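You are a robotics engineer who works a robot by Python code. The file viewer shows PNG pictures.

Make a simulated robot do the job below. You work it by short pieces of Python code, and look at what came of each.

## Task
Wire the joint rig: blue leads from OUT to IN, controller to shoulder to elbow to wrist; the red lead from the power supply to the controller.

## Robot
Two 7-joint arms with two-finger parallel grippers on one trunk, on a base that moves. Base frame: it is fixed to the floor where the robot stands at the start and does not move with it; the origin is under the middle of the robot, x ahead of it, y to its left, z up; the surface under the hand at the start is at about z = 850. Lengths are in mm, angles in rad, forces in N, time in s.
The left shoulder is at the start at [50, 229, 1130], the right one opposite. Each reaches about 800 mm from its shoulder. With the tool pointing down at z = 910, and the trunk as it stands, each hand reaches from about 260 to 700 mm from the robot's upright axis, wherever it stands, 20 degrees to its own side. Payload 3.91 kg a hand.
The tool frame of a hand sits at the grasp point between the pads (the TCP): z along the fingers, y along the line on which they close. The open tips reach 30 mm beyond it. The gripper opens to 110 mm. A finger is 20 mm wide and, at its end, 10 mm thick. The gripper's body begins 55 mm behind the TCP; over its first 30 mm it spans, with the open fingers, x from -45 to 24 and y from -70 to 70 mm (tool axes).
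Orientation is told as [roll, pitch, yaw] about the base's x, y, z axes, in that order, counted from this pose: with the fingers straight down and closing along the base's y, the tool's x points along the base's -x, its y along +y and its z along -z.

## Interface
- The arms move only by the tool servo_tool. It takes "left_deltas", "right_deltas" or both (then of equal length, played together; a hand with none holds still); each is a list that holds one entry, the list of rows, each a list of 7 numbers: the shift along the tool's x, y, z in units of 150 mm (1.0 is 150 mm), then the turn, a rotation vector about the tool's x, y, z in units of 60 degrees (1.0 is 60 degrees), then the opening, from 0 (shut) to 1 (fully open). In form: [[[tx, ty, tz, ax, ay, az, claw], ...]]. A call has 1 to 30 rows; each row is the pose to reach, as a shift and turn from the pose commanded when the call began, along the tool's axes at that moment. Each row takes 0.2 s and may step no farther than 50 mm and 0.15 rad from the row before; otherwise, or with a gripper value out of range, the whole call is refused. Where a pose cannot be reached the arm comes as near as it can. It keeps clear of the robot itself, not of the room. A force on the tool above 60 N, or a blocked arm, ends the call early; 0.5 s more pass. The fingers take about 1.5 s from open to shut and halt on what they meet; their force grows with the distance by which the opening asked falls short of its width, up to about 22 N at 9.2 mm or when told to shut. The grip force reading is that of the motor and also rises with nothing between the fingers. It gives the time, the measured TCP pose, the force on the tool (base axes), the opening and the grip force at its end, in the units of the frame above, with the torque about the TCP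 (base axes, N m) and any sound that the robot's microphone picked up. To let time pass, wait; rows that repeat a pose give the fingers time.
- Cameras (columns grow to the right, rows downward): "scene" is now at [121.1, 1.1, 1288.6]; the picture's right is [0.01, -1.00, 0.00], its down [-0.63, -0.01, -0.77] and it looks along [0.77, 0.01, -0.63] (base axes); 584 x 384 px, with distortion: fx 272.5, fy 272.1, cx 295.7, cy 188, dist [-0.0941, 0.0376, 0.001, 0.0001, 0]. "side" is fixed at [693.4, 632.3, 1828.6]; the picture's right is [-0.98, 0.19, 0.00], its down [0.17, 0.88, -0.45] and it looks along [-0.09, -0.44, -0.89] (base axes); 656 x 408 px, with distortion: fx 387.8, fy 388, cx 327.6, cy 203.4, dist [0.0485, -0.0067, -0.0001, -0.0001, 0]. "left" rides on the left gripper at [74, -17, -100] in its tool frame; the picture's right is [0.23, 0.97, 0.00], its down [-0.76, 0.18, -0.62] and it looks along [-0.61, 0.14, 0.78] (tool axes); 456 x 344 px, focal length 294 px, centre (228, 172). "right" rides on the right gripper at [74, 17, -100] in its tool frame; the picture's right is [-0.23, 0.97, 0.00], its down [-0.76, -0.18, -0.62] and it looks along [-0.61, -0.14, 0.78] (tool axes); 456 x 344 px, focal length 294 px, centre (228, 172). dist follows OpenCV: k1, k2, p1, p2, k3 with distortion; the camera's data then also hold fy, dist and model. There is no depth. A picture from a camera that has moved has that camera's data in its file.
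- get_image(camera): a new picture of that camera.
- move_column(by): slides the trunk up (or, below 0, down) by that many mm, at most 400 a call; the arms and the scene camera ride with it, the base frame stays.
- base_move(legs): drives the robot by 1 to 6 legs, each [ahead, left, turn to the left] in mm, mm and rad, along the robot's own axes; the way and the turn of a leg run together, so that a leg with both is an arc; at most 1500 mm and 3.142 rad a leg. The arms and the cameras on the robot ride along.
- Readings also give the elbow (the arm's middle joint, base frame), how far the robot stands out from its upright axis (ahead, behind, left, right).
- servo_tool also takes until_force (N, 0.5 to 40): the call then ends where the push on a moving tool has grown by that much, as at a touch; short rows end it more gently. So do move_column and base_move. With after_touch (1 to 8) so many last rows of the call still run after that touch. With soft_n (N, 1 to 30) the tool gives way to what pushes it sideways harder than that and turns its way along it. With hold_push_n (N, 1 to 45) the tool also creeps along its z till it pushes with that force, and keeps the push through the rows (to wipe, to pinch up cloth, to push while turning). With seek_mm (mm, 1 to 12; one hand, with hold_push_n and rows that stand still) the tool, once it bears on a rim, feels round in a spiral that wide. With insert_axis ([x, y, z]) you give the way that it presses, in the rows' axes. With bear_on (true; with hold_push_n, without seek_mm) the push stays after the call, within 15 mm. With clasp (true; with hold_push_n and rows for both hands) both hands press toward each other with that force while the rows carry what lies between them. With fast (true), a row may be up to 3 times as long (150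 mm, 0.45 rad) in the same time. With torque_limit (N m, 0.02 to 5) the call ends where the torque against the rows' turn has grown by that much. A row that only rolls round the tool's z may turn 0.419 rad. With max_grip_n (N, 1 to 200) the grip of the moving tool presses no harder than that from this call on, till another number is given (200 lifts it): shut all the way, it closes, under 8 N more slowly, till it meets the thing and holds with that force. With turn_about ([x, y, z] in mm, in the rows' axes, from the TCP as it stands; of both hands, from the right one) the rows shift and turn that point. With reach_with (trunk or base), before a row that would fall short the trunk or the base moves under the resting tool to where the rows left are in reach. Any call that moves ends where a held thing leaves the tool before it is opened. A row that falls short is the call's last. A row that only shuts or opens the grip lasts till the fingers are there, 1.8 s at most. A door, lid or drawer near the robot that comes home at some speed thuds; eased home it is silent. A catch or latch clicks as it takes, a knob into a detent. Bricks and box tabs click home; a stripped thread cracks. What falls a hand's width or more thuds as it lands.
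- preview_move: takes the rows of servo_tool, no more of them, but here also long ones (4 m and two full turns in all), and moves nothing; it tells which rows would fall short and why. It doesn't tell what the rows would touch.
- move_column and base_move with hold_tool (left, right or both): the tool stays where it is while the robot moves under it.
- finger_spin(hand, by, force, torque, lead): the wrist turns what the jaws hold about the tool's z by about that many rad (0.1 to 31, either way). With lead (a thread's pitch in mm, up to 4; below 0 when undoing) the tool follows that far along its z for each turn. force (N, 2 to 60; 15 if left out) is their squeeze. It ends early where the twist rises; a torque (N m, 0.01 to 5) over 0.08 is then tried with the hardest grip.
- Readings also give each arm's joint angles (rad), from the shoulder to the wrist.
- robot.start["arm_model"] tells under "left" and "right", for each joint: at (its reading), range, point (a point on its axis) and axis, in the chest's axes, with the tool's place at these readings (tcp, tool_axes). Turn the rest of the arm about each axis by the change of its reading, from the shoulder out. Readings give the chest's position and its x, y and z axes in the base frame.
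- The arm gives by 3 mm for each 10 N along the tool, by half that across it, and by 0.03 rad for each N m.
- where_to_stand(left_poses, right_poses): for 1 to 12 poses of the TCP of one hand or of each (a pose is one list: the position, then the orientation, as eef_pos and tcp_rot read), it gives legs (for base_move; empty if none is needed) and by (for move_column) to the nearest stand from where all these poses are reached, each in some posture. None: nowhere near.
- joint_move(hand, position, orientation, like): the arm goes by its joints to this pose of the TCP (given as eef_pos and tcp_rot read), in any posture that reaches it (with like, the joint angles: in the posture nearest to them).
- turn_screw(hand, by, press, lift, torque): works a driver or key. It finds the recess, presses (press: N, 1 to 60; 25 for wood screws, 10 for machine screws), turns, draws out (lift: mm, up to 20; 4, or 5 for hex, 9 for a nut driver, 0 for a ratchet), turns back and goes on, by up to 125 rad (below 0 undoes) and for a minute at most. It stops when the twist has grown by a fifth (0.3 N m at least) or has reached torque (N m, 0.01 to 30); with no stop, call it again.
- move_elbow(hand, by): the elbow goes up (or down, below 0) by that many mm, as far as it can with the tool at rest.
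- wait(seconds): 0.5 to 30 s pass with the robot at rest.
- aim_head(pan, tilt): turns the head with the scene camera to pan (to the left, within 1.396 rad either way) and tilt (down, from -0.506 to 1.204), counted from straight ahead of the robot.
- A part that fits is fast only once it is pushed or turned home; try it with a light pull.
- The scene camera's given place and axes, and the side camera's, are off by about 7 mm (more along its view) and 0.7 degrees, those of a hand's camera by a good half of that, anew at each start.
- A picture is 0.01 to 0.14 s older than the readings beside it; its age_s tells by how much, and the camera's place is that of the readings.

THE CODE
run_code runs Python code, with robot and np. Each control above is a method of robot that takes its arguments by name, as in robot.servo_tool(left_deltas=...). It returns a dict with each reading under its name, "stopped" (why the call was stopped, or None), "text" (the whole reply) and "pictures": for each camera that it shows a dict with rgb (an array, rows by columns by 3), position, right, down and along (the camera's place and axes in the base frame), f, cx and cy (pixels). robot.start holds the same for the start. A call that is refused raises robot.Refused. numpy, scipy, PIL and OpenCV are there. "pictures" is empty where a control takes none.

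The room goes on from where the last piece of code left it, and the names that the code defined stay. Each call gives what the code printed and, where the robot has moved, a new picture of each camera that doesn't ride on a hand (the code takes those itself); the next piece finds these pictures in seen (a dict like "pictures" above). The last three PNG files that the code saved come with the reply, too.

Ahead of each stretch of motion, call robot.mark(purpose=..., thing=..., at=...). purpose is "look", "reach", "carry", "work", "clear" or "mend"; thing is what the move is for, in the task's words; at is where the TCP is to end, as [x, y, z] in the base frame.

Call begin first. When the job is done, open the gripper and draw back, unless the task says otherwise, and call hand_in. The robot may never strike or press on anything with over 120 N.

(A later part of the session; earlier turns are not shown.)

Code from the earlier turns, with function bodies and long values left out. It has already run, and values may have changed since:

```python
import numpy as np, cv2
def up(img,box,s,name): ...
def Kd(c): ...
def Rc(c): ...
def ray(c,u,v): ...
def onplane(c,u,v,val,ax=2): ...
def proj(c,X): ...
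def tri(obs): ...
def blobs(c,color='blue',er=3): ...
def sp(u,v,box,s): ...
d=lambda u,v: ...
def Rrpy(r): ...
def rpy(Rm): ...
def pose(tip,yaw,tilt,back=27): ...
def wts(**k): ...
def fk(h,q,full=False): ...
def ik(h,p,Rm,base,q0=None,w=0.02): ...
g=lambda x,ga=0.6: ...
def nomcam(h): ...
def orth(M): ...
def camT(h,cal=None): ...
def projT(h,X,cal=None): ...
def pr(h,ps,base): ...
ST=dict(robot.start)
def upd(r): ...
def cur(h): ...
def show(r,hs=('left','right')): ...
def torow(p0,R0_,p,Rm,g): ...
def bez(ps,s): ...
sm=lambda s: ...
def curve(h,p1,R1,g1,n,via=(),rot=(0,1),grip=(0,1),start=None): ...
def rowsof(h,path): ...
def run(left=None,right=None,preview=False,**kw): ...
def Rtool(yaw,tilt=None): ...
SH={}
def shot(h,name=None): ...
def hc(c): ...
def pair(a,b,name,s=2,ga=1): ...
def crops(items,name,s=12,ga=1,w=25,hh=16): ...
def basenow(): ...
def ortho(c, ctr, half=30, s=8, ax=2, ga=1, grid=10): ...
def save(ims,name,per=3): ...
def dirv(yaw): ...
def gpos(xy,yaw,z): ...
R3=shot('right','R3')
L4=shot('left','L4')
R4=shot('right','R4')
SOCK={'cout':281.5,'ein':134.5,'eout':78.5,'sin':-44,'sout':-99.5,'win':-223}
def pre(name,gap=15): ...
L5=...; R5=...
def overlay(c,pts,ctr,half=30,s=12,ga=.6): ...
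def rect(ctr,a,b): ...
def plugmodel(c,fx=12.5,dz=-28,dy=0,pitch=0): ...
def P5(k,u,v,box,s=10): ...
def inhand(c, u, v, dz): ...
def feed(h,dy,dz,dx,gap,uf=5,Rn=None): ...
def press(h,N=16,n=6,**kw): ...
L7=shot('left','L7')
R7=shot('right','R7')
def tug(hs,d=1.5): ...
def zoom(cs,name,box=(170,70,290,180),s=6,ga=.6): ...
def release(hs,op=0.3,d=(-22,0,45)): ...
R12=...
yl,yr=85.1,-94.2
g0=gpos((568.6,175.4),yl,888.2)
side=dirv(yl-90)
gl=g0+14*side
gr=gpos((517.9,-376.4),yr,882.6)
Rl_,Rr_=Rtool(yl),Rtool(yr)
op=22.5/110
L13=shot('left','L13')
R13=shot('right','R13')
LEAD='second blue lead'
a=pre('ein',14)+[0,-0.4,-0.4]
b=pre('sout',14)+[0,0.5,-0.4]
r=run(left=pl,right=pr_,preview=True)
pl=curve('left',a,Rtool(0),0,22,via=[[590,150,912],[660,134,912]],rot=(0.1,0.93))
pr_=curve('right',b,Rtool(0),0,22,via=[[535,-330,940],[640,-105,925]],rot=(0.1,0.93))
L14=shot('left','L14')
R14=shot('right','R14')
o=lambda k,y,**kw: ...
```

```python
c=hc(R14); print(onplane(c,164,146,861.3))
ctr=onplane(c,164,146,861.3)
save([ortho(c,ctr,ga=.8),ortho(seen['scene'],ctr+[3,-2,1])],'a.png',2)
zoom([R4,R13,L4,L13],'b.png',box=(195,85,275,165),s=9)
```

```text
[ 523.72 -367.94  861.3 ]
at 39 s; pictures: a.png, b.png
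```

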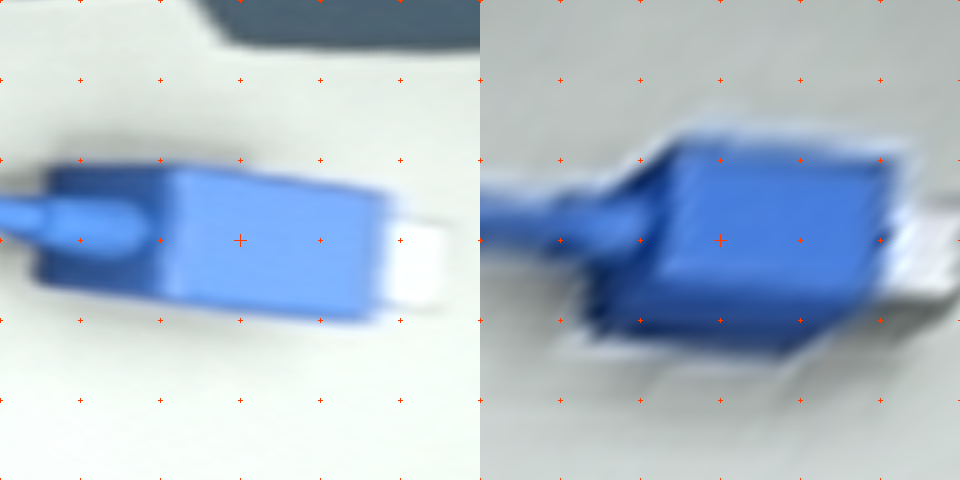

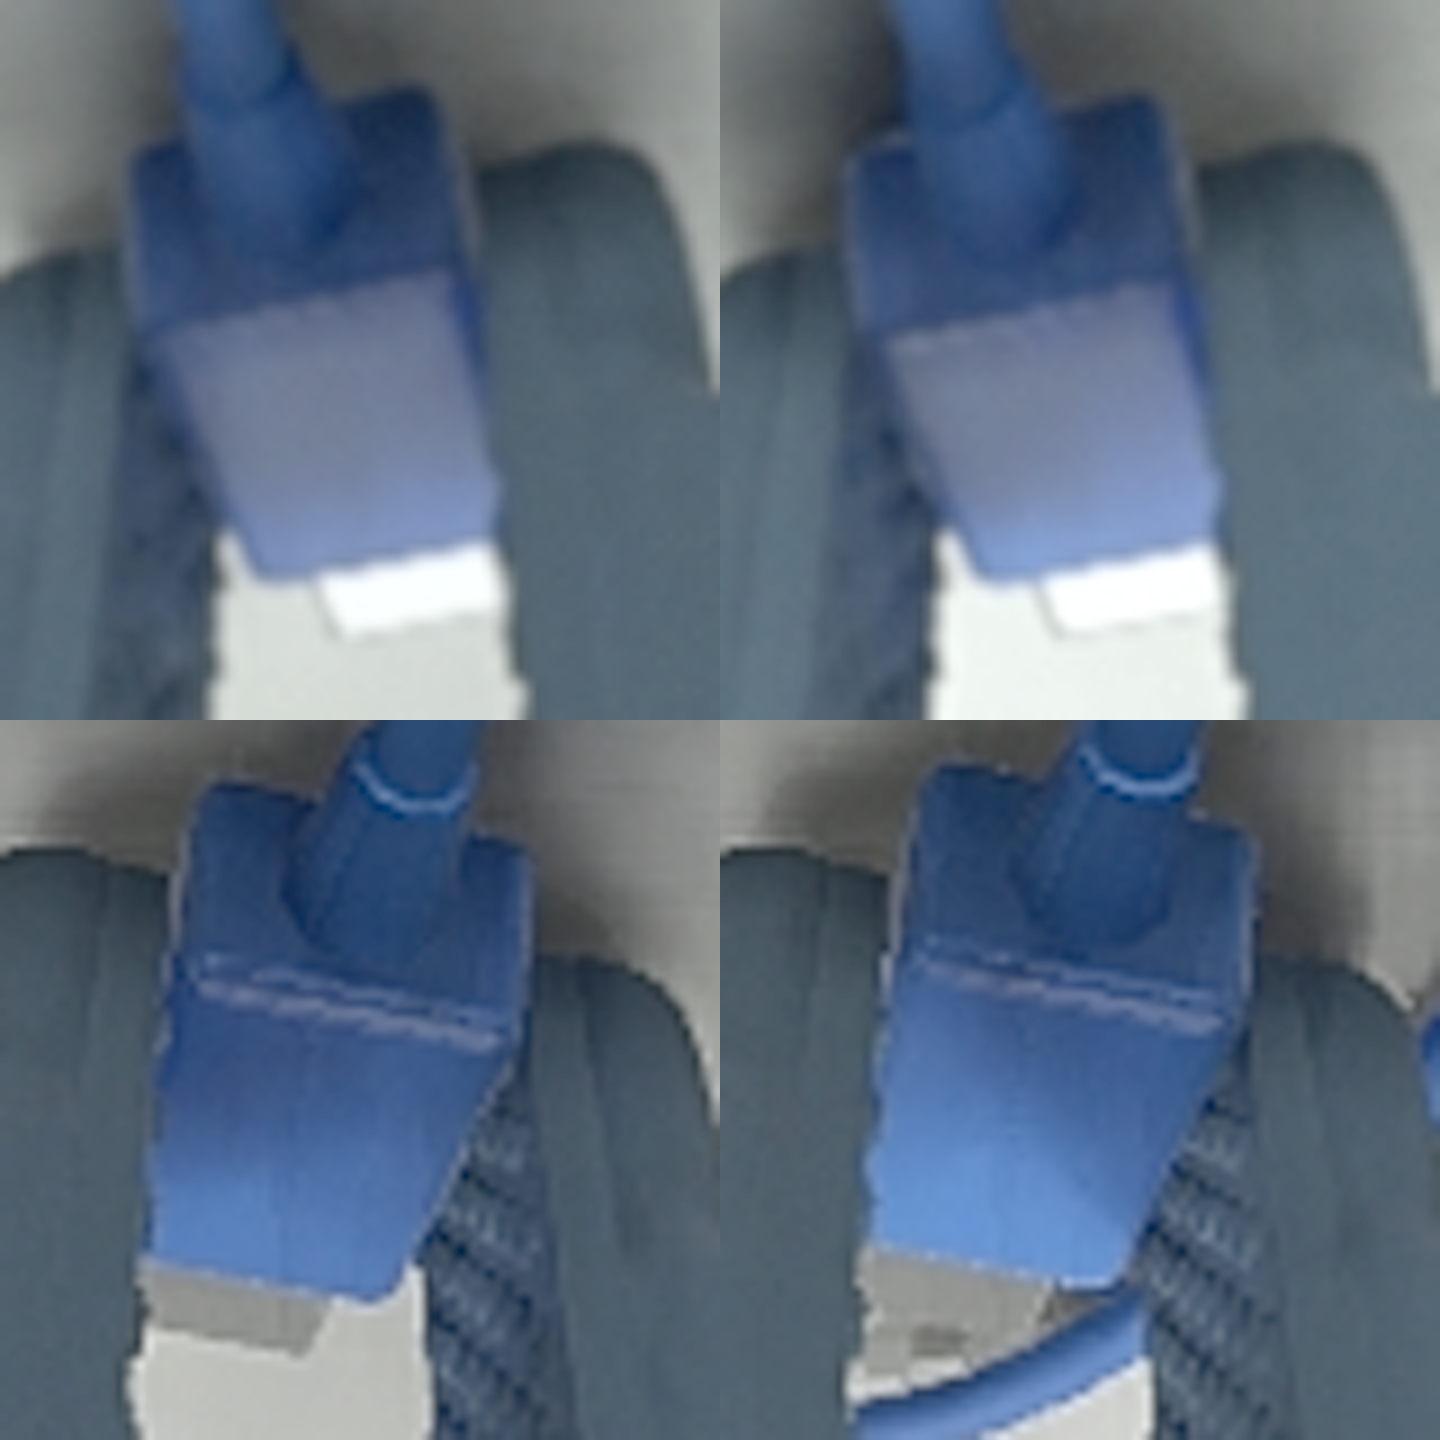

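```python
yr=-96.6; gr=gpos((523.2,-372.2),yr,906)
robot.mark(purpose='mend',thing='slipped right plug of the second blue lead',at=[float(x) for x in gr])
run(right=curve('right',gr,Rtool(yr),0.3,7,via=[[528,-345,920]],grip=(0,.5)))
R15=shot('right','R15')
save([ortho(hc(R15),(523.2,-372.2,861),ga=.7),ortho(hc(R12),(517.9,-376.4,861),ga=.7),ortho(hc(R3),(674.8,-318.2,861),ga=.7)],'a.png')
```

```text
t 41.2 stopped: None
  right [524.8, -359.3, 905.6] [  0.11 -25.1  -96.43] F [-0.7, 0.9, 0.3] T [-0.03, 0.0, 0.01] w 32.8 gf 0.0 q [1.876, 1.063, -2.119, 2.014, -1.782, 1.632, -0.524]
  base [129.2, 1.8, 0.002] [130.6, -0.4, 1131.8]
  > right joints allow a turn about the tool's z of: [3.491, -2.443]
at 41 s; pictures: scene, side, a.png
```

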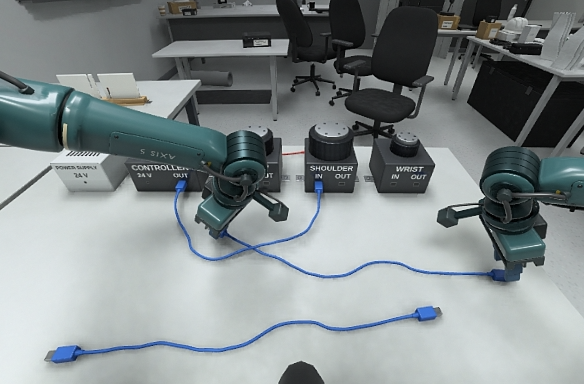

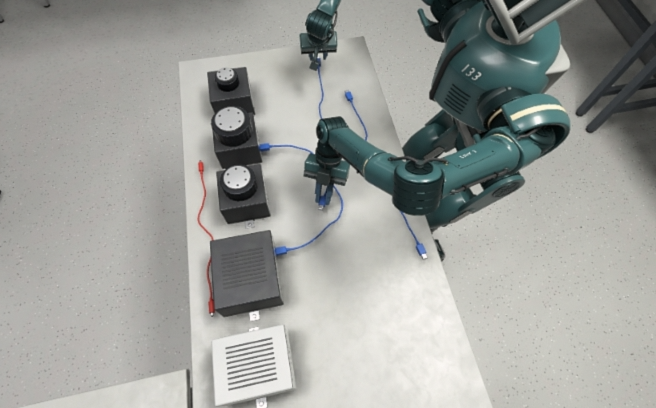

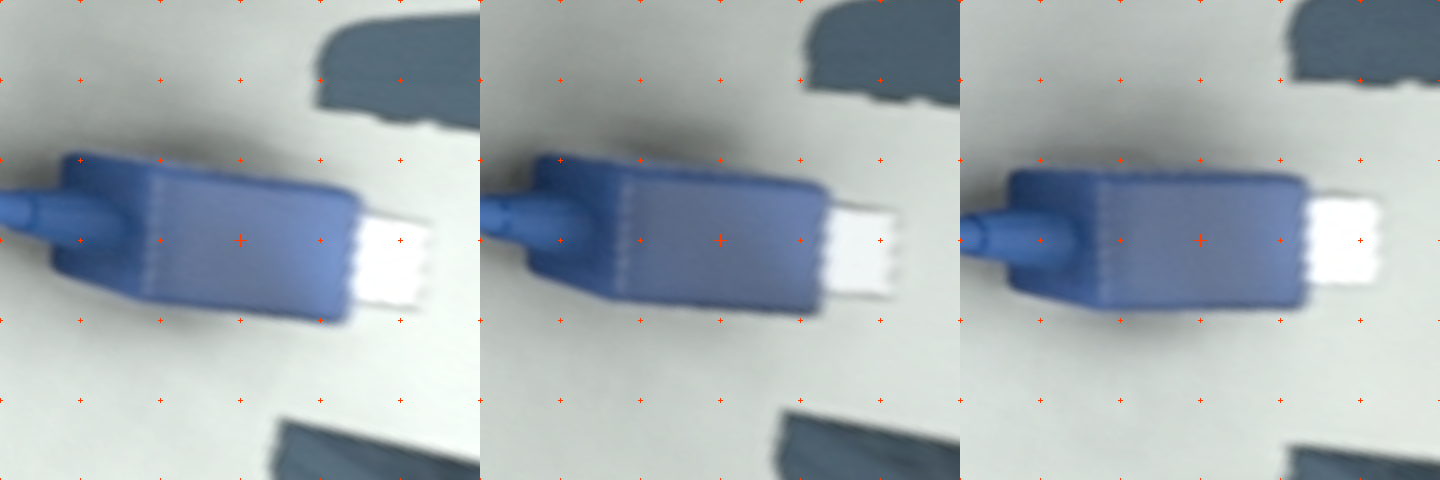

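```python
yr=-97; gr=gpos((522.7,-373.2),yr,882.0)+0.6*dirv(yr)
robot.mark(purpose='mend',thing='slipped right plug of the second blue lead',at=[float(x) for x in gr])
run(right=curve('right',gr,Rtool(yr),0.24,4)+[(gr,Rtool(yr),0)])
R16=shot('right','R16'); zoom([R13,R16],'a.png',box=(195,85,275,165),s=9)
```

```text
t 42.8 stopped: None
  right [525.1, -360.2, 882.2] [  0.06 -25.04 -97.  ] F [0.6, -0.2, -0.4] T [0.02, 0.03, -0.01] w 17.0 gf 21.9 q [1.848, 1.044, -2.168, 1.993, -1.808, 1.574, -0.496]
  base [129.2, 1.8, 0.002] [130.8, 0.8, 1129.1]
  > right joints allow a turn about the tool's z of: [3.491, -2.443]
at 43 s; pictures: scene, side, a.png
```

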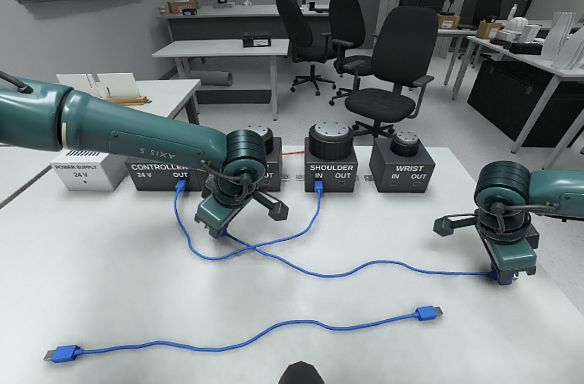

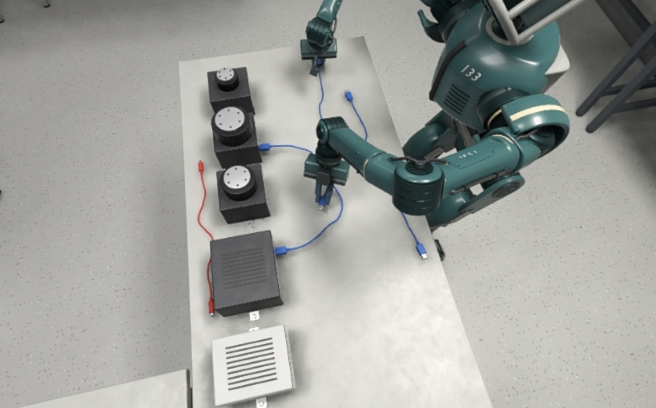

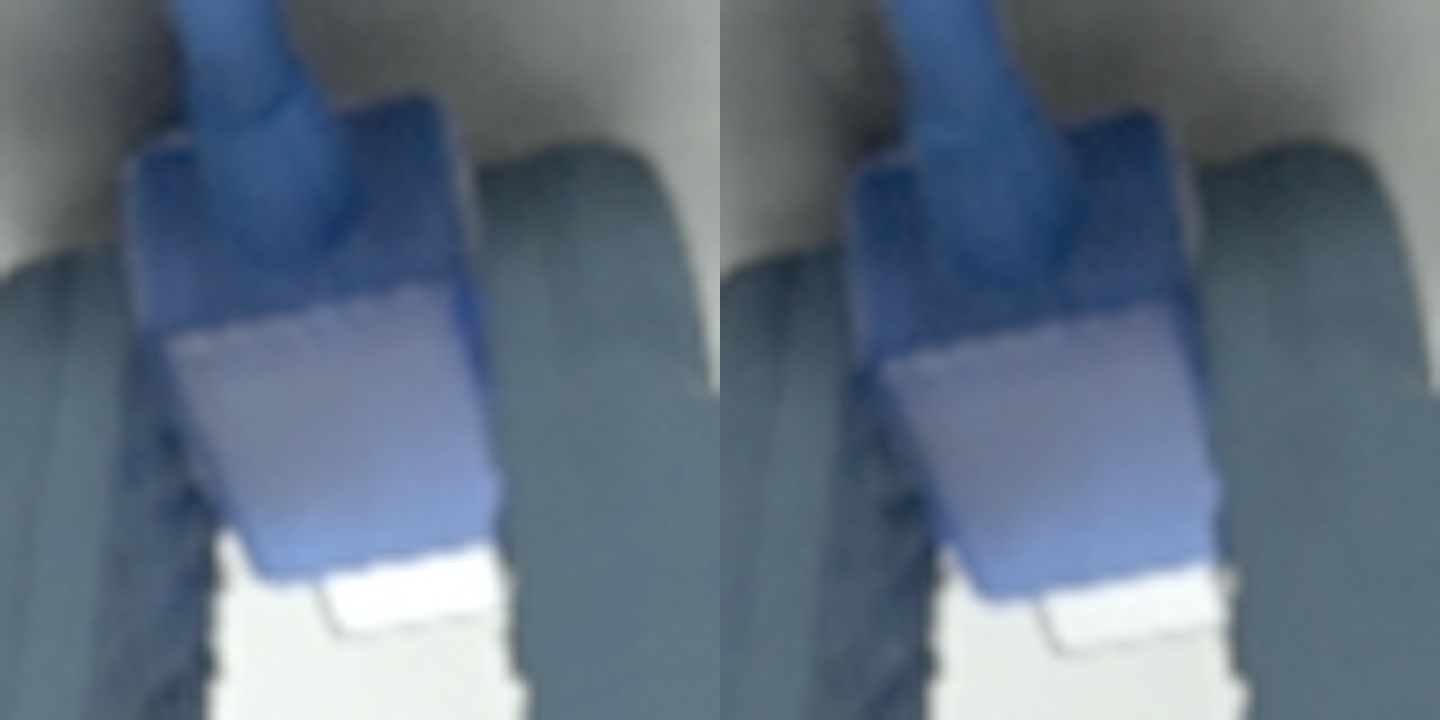

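```python
a=np.array([706,133.9,908.6]); b=np.array([706,-99.8,907.0])
pl=curve('left',a,Rtool(0),0,23,via=[[620,145,908],[665,134,910]],rot=(0.15,0.93))
pr_=curve('right',b,Rtool(0),0,23,via=[[535,-335,940],[640,-105,925]],rot=(0.1,0.93))
robot.mark(purpose='carry',thing='second blue lead to shoulder OUT and elbow IN',at=[float(x) for x in b])
run(left=pl,right=pr_)
L17=shot('left','L17'); R17=shot('right','R17'); pair(L17,R17,'a.png',ga=.7)
zoom([L5,R5,L17,R17],'b.png')
save([o('L17',134.5),o('L17',78.5),o('R17',-99.5),o('R17',-223)],'c.png',4)
```

```text
t 47.7 stopped: None
  left [707.5, 133.5, 909.8] [ -0.06 -24.81   0.  ] F [0.7, -0.7, -0.2] T [0.01, 0.02, -0.04] w 16.9 gf 21.6 q [1.81, 0.485, -2.07, 1.578, -1.78, 0.99, -1.943]
  right [706.9, -101.2, 907.6] [  0.34 -25.04  -0.29] F [0.8, 0.2, -0.3] T [0.01, 0.02, 0.01] w 17.0 gf 22.3 q [1.733, 0.428, -1.967, 1.539, -1.836, 1.065, -1.908]
  base [129.2, 1.8, 0.002] [130.4, 0.9, 1130.8]
  > left joints allow a turn about the tool's z of: [1.047, -5.061]
  > right joints allow a turn about the tool's z of: [5.585, -1.047]
at 48 s; pictures: scene, side, a.png, b.png, c.png
```

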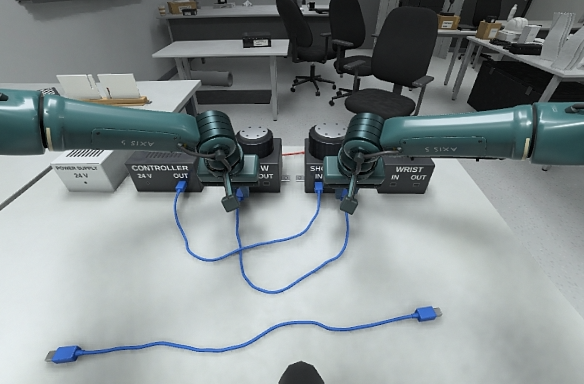

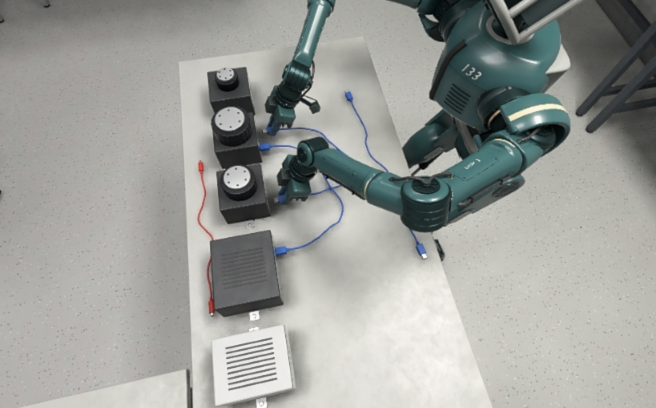

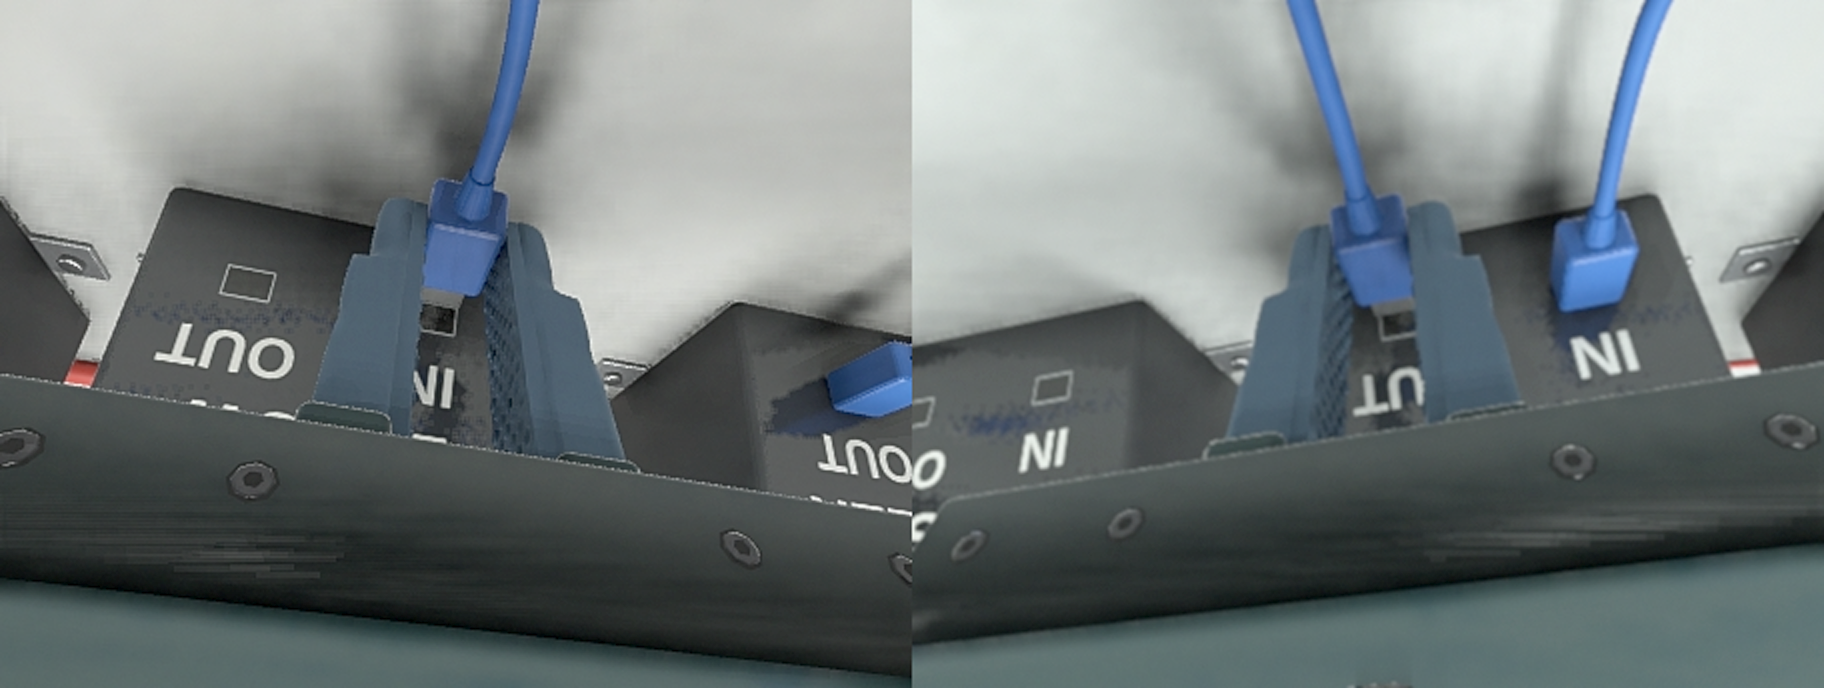

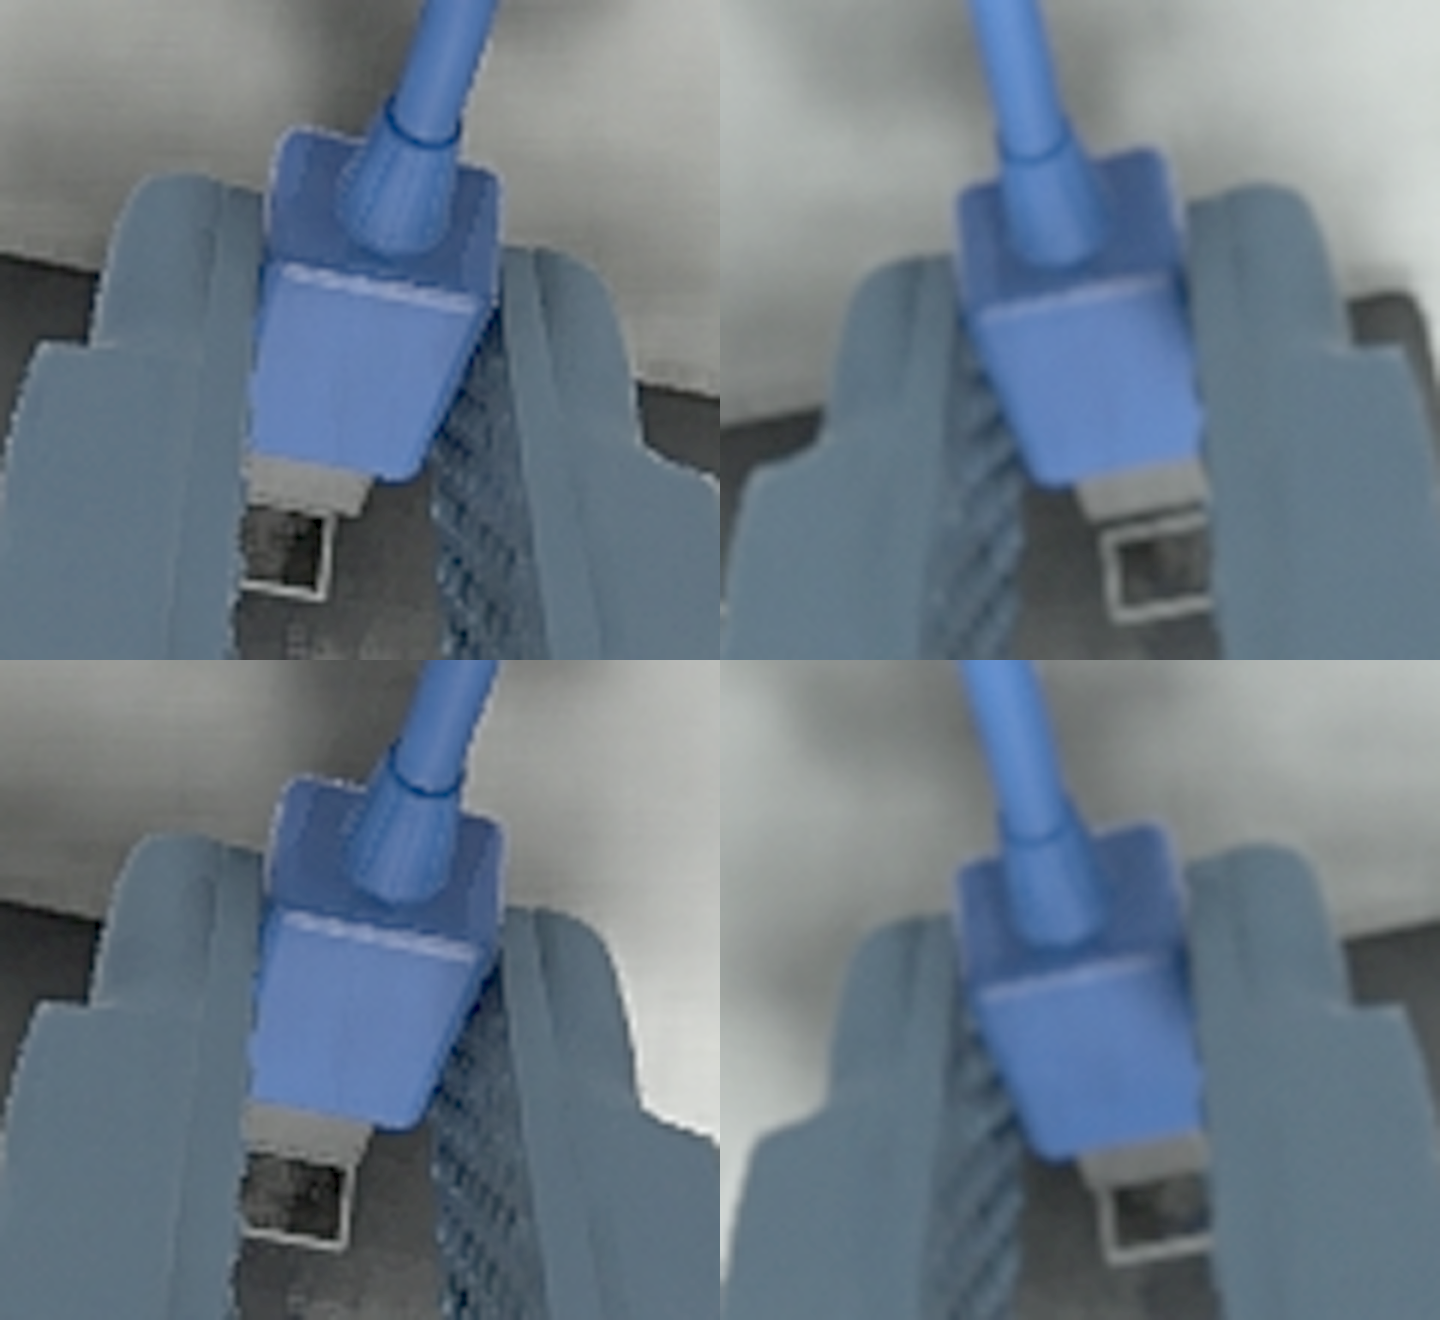

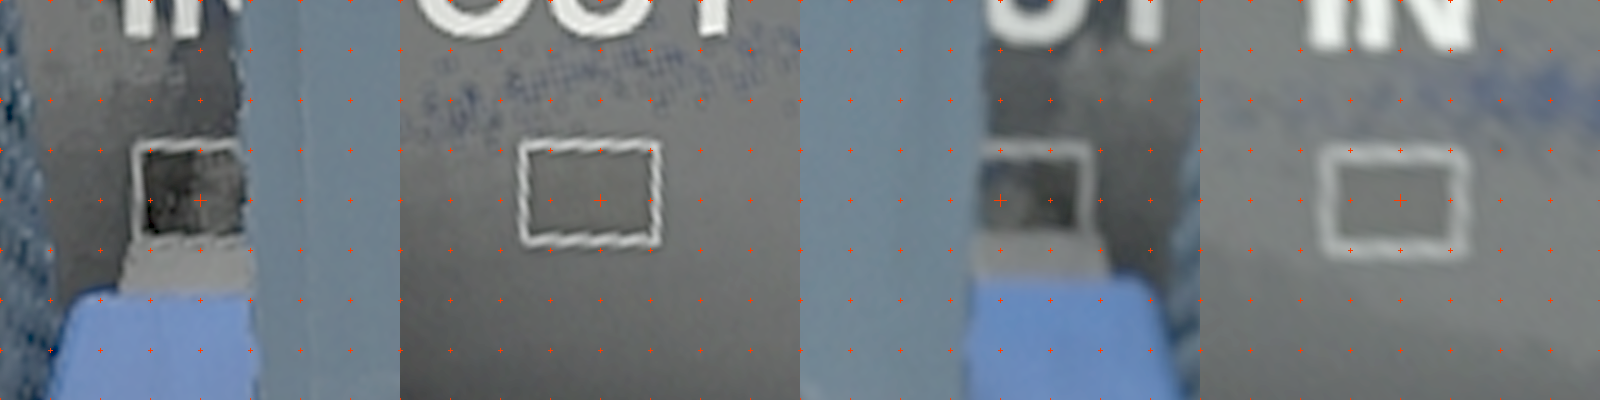

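```python
def plugin(h,dy,dz,gap):
    p=cur(h)[0]
    r=feed(h,dy,dz,gap+14,gap)
    went=cur(h)[0][0]-p[0]
    if went<gap+5: print('stopped early'); return False
    r=press(h); return 'snap' in r['text']
THING='plug of the second blue lead into shoulder OUT'
ok=plugin('right',0.1,-0.1,12)
if ok:
    THING='plug of the second blue lead into elbow IN'
    ok=plugin('left',0.2,0.7,13)
L18=shot('left','L18'); R18=shot('right','R18'); zoom([L7,R7,L18,R18],'a.png')
print(ok,ST['left_wrist_force'],ST['right_wrist_force'])
```

```text
t 50.0 stopped: stopped in row 8 (right hand): the force on the tool changed by as much as was asked; the commanded pose now lies on the row's line, as far along as the tool got
  right [729.3, -101.7, 906.0] [  0.17 -24.69  -0.17] F [0.1, 0.2, 0.4] T [-0.01, 0.03, -0.02] w 17.0 gf 22.1 q [1.71, 0.391, -1.951, 1.424, -1.796, 1.056, -1.993]
  base [129.3, 1.8, 0.002] [130.5, 0.9, 1130.8]
  > right joints allow a turn about the tool's z of: [5.585, -1.047]
  > stopped in row 8 (right hand): the force on the tool changed by as much as was asked; the commanded pose now lies on the row's line, as far along as the tool got
moved [22.4 -0.5 -1.6]
t 51.4 stopped: None
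  right [732.3, -101.8, 907.6] [  0.06 -24.29  -0.17] F [-11.7, -0.9, 0.5] T [-0.07, 0.17, -0.03] w 17.0 gf 22.4 q [1.703, 0.377, -1.946, 1.386, -1.78, 1.058, -2.023]
  base [129.2, 1.8, 0.002] [129.9, 0.2, 1131.3]
  > left_mean force: [0.06, -0.02, -0.22]
  > right_mean force: [-10.04, -1.08, 0.79]
  > right joints allow a turn about the tool's z of: [5.585, -0.873]
  > heard: snap
moved [ 3.  -0.1  1.6]
t 53.5 stopped: stopped in row 8 (left hand): the force on the tool changed by as much as was asked; the commanded pose now lies on the row's line, as far along as the tool got
  left [727.5, 133.8, 910.5] [  0.06 -24.92  -0.06] F [2.2, 0.2, -0.9] T [0.04, -0.05, -0.01] w 16.9 gf 22.2 q [1.784, 0.454, -2.054, 1.473, -1.747, 0.983, -2.018]
  base [129.4, 1.8, 0.002] [130.7, -0.6, 1131.5]
  > left joints allow a turn about the tool's z of: [0.873, -5.061]
  > stopped in row 8 (left hand): the force on the tool changed by as much as was asked; the commanded pose now lies on the row's line, as far along as the tool got
moved [23.4  0.4  0.4]
t 54.9 stopped: None
  left [731.4, 134.2, 909.7] [  0.23 -24.01   0.29] F [-10.2, 3.5, 0.4] T [0.09, 0.29, 0.13] w 16.9 gf 22.1 q [1.773, 0.436, -2.044, 1.428, -1.714, 0.995, -2.056]
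  base [129.2, 1.8, 0.002] [129.8, 0.3, 1131.8]
  > left_mean force: [-10.54, 2.93, 1.63]
  > right_mean force: [-1.1, -0.38, -0.01]
  > left joints allow a turn about the tool's z of: [0.873, -5.236]
moved [ 3.9  0.4 -0.8]
False [-10.2, 3.5, 0.4] [-0.9, -1.3, 0.5]
at 55 s; pictures: scene, side, a.png
```

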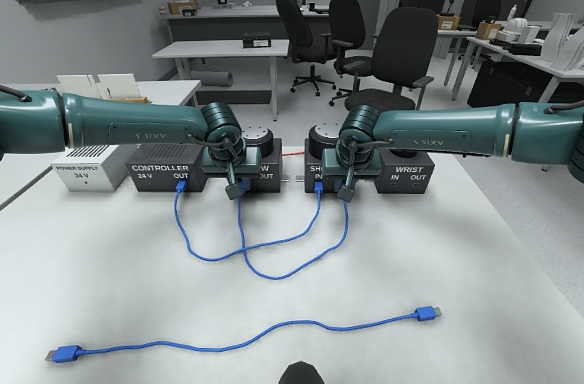

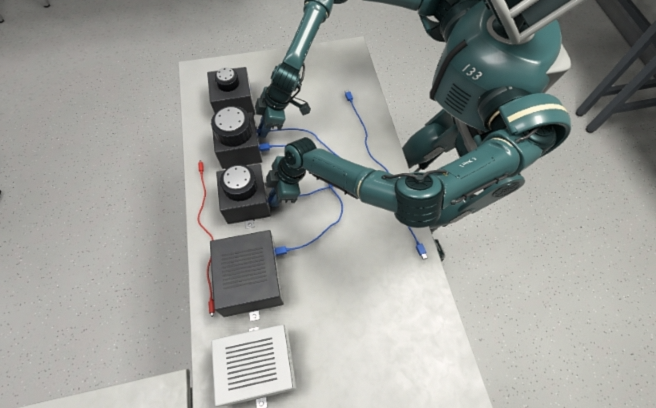

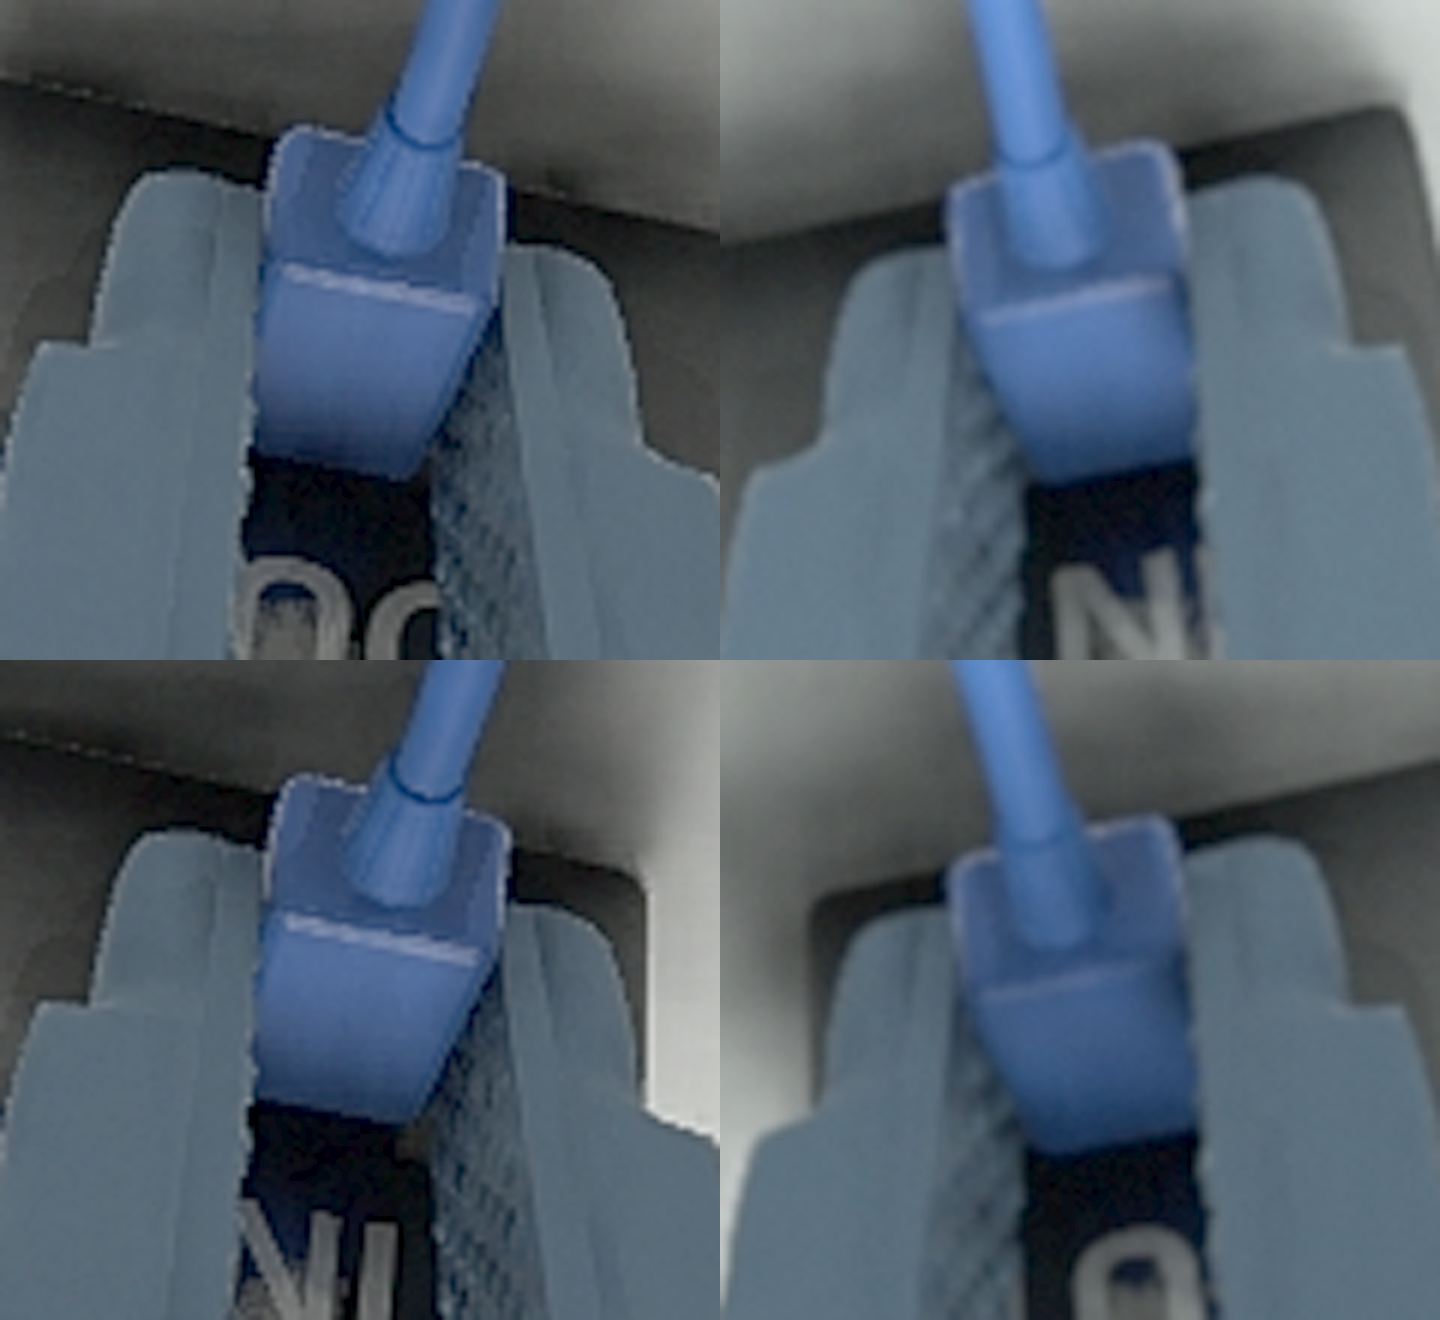

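```python
r=press('left',N=22,n=6)
L19=shot('left','L19'); zoom([L18,L19],'a.png')
```

```text
t 56.4 stopped: None
  left [733.5, 134.2, 909.6] [  0.29 -23.61   0.  ] F [-23.1, 5.1, 3.0] T [0.12, 0.43, 0.08] w 16.9 gf 21.9 q [1.768, 0.426, -2.039, 1.403, -1.696, 1.002, -2.08]
  base [129.1, 1.8, 0.002] [129.0, -0.8, 1132.3]
  > left_mean force: [-18.41, 4.59, 2.27]
  > right_mean force: [0.35, -0.42, -1.14]
  > left joints allow a turn about the tool's z of: [0.873, -5.236]
  > heard: snap
moved [ 2.1  0.  -0.1]
at 56 s; pictures: scene, side, a.png
```

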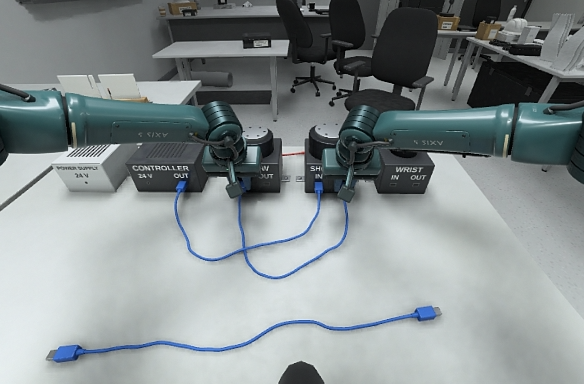

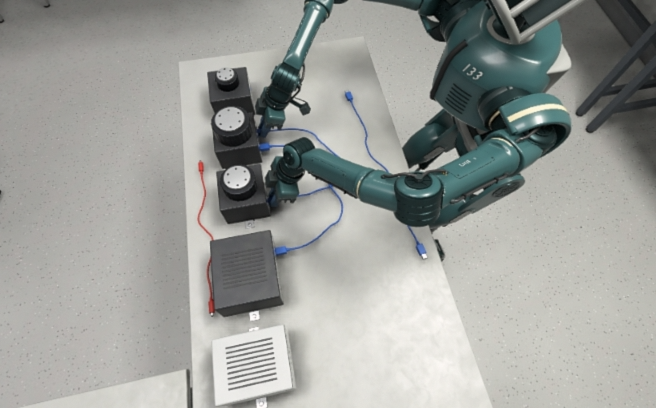

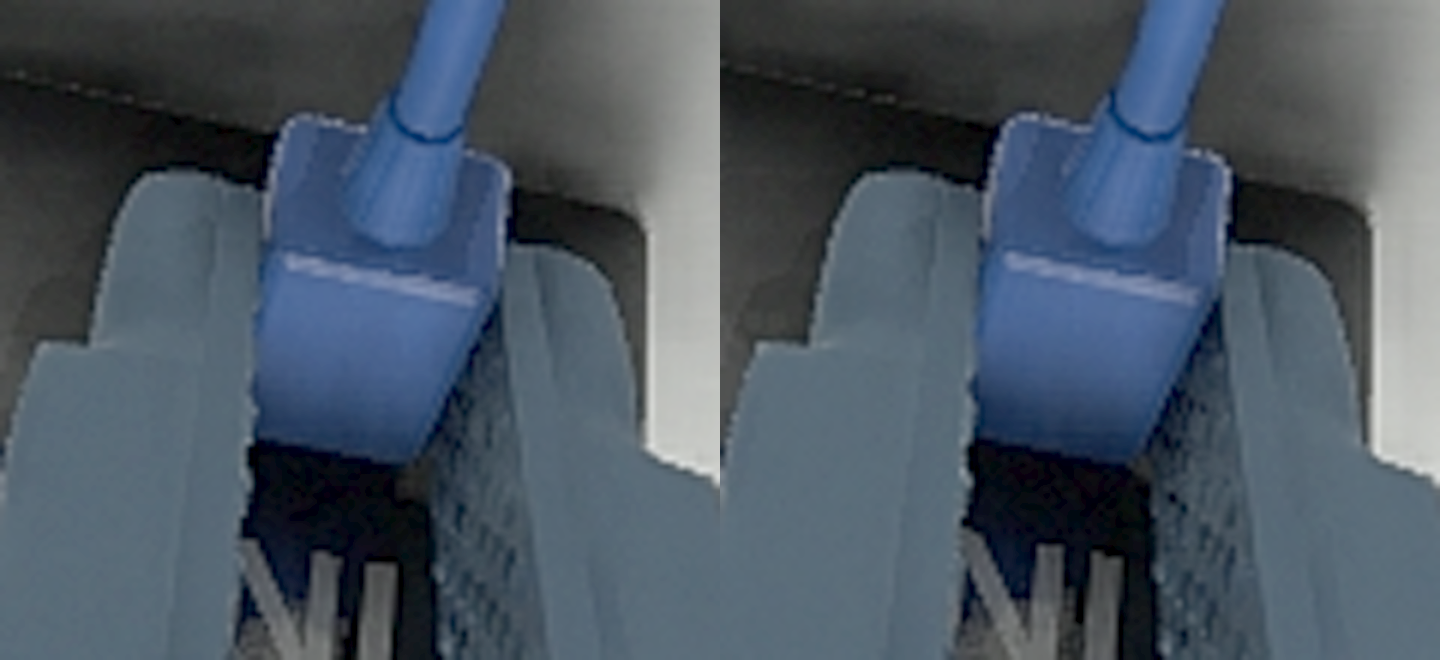

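```python
def tug2(ds):
    a={}
    for h,d in ds.items():
        p,Rm=cur(h); a[h]=[(p+[-d*k,0,0],Rm,0) for k in(.4,.8,1,1)]
    robot.mark(purpose='work',thing='light pull on the plugged '+LEAD,at=[float(x) for x in list(a.values())[0][-1][0]])
    return run(**a)
r=tug2({'left':9.6,'right':1.4})
L20=shot('left','L20'); R20=shot('right','R20'); zoom([L19,R18,L20,R20],'a.png')
Sx=seen['scene']
save([ortho(hc(SH['L0']),(385,341,861.3)),ortho(hc(SH['L12']),(385,341,861.3)),ortho(Sx,(386,342,863)),ortho(hc(SH['R0']),(455,-203,861.3)),ortho(hc(SH['R1']),(455,-203,861.3)),ortho(Sx,(457,-206,863))],'b.png')
```

```text
t 57.3 stopped: None
  left [733.6, 134.6, 909.6] [  0.11 -24.87   0.11] F [1.1, 1.8, -0.9] T [0.04, -0.01, 0.05] w 16.9 gf 21.7 q [1.773, 0.44, -2.046, 1.436, -1.733, 0.988, -2.044]
  right [732.2, -101.8, 907.5] [  0.06 -24.52  -0.23] F [-1.3, -0.4, 1.5] T [-0.02, -0.09, -0.01] w 17.0 gf 22.1 q [1.705, 0.379, -1.946, 1.395, -1.787, 1.058, -2.014]
  base [129.4, 1.8, 0.002] [130.9, -0.3, 1131.7]
  > left joints allow a turn about the tool's z of: [0.873, -5.236]
  > right joints allow a turn about the tool's z of: [5.585, -0.873]
at 57 s; pictures: scene, side, a.png, b.png
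```

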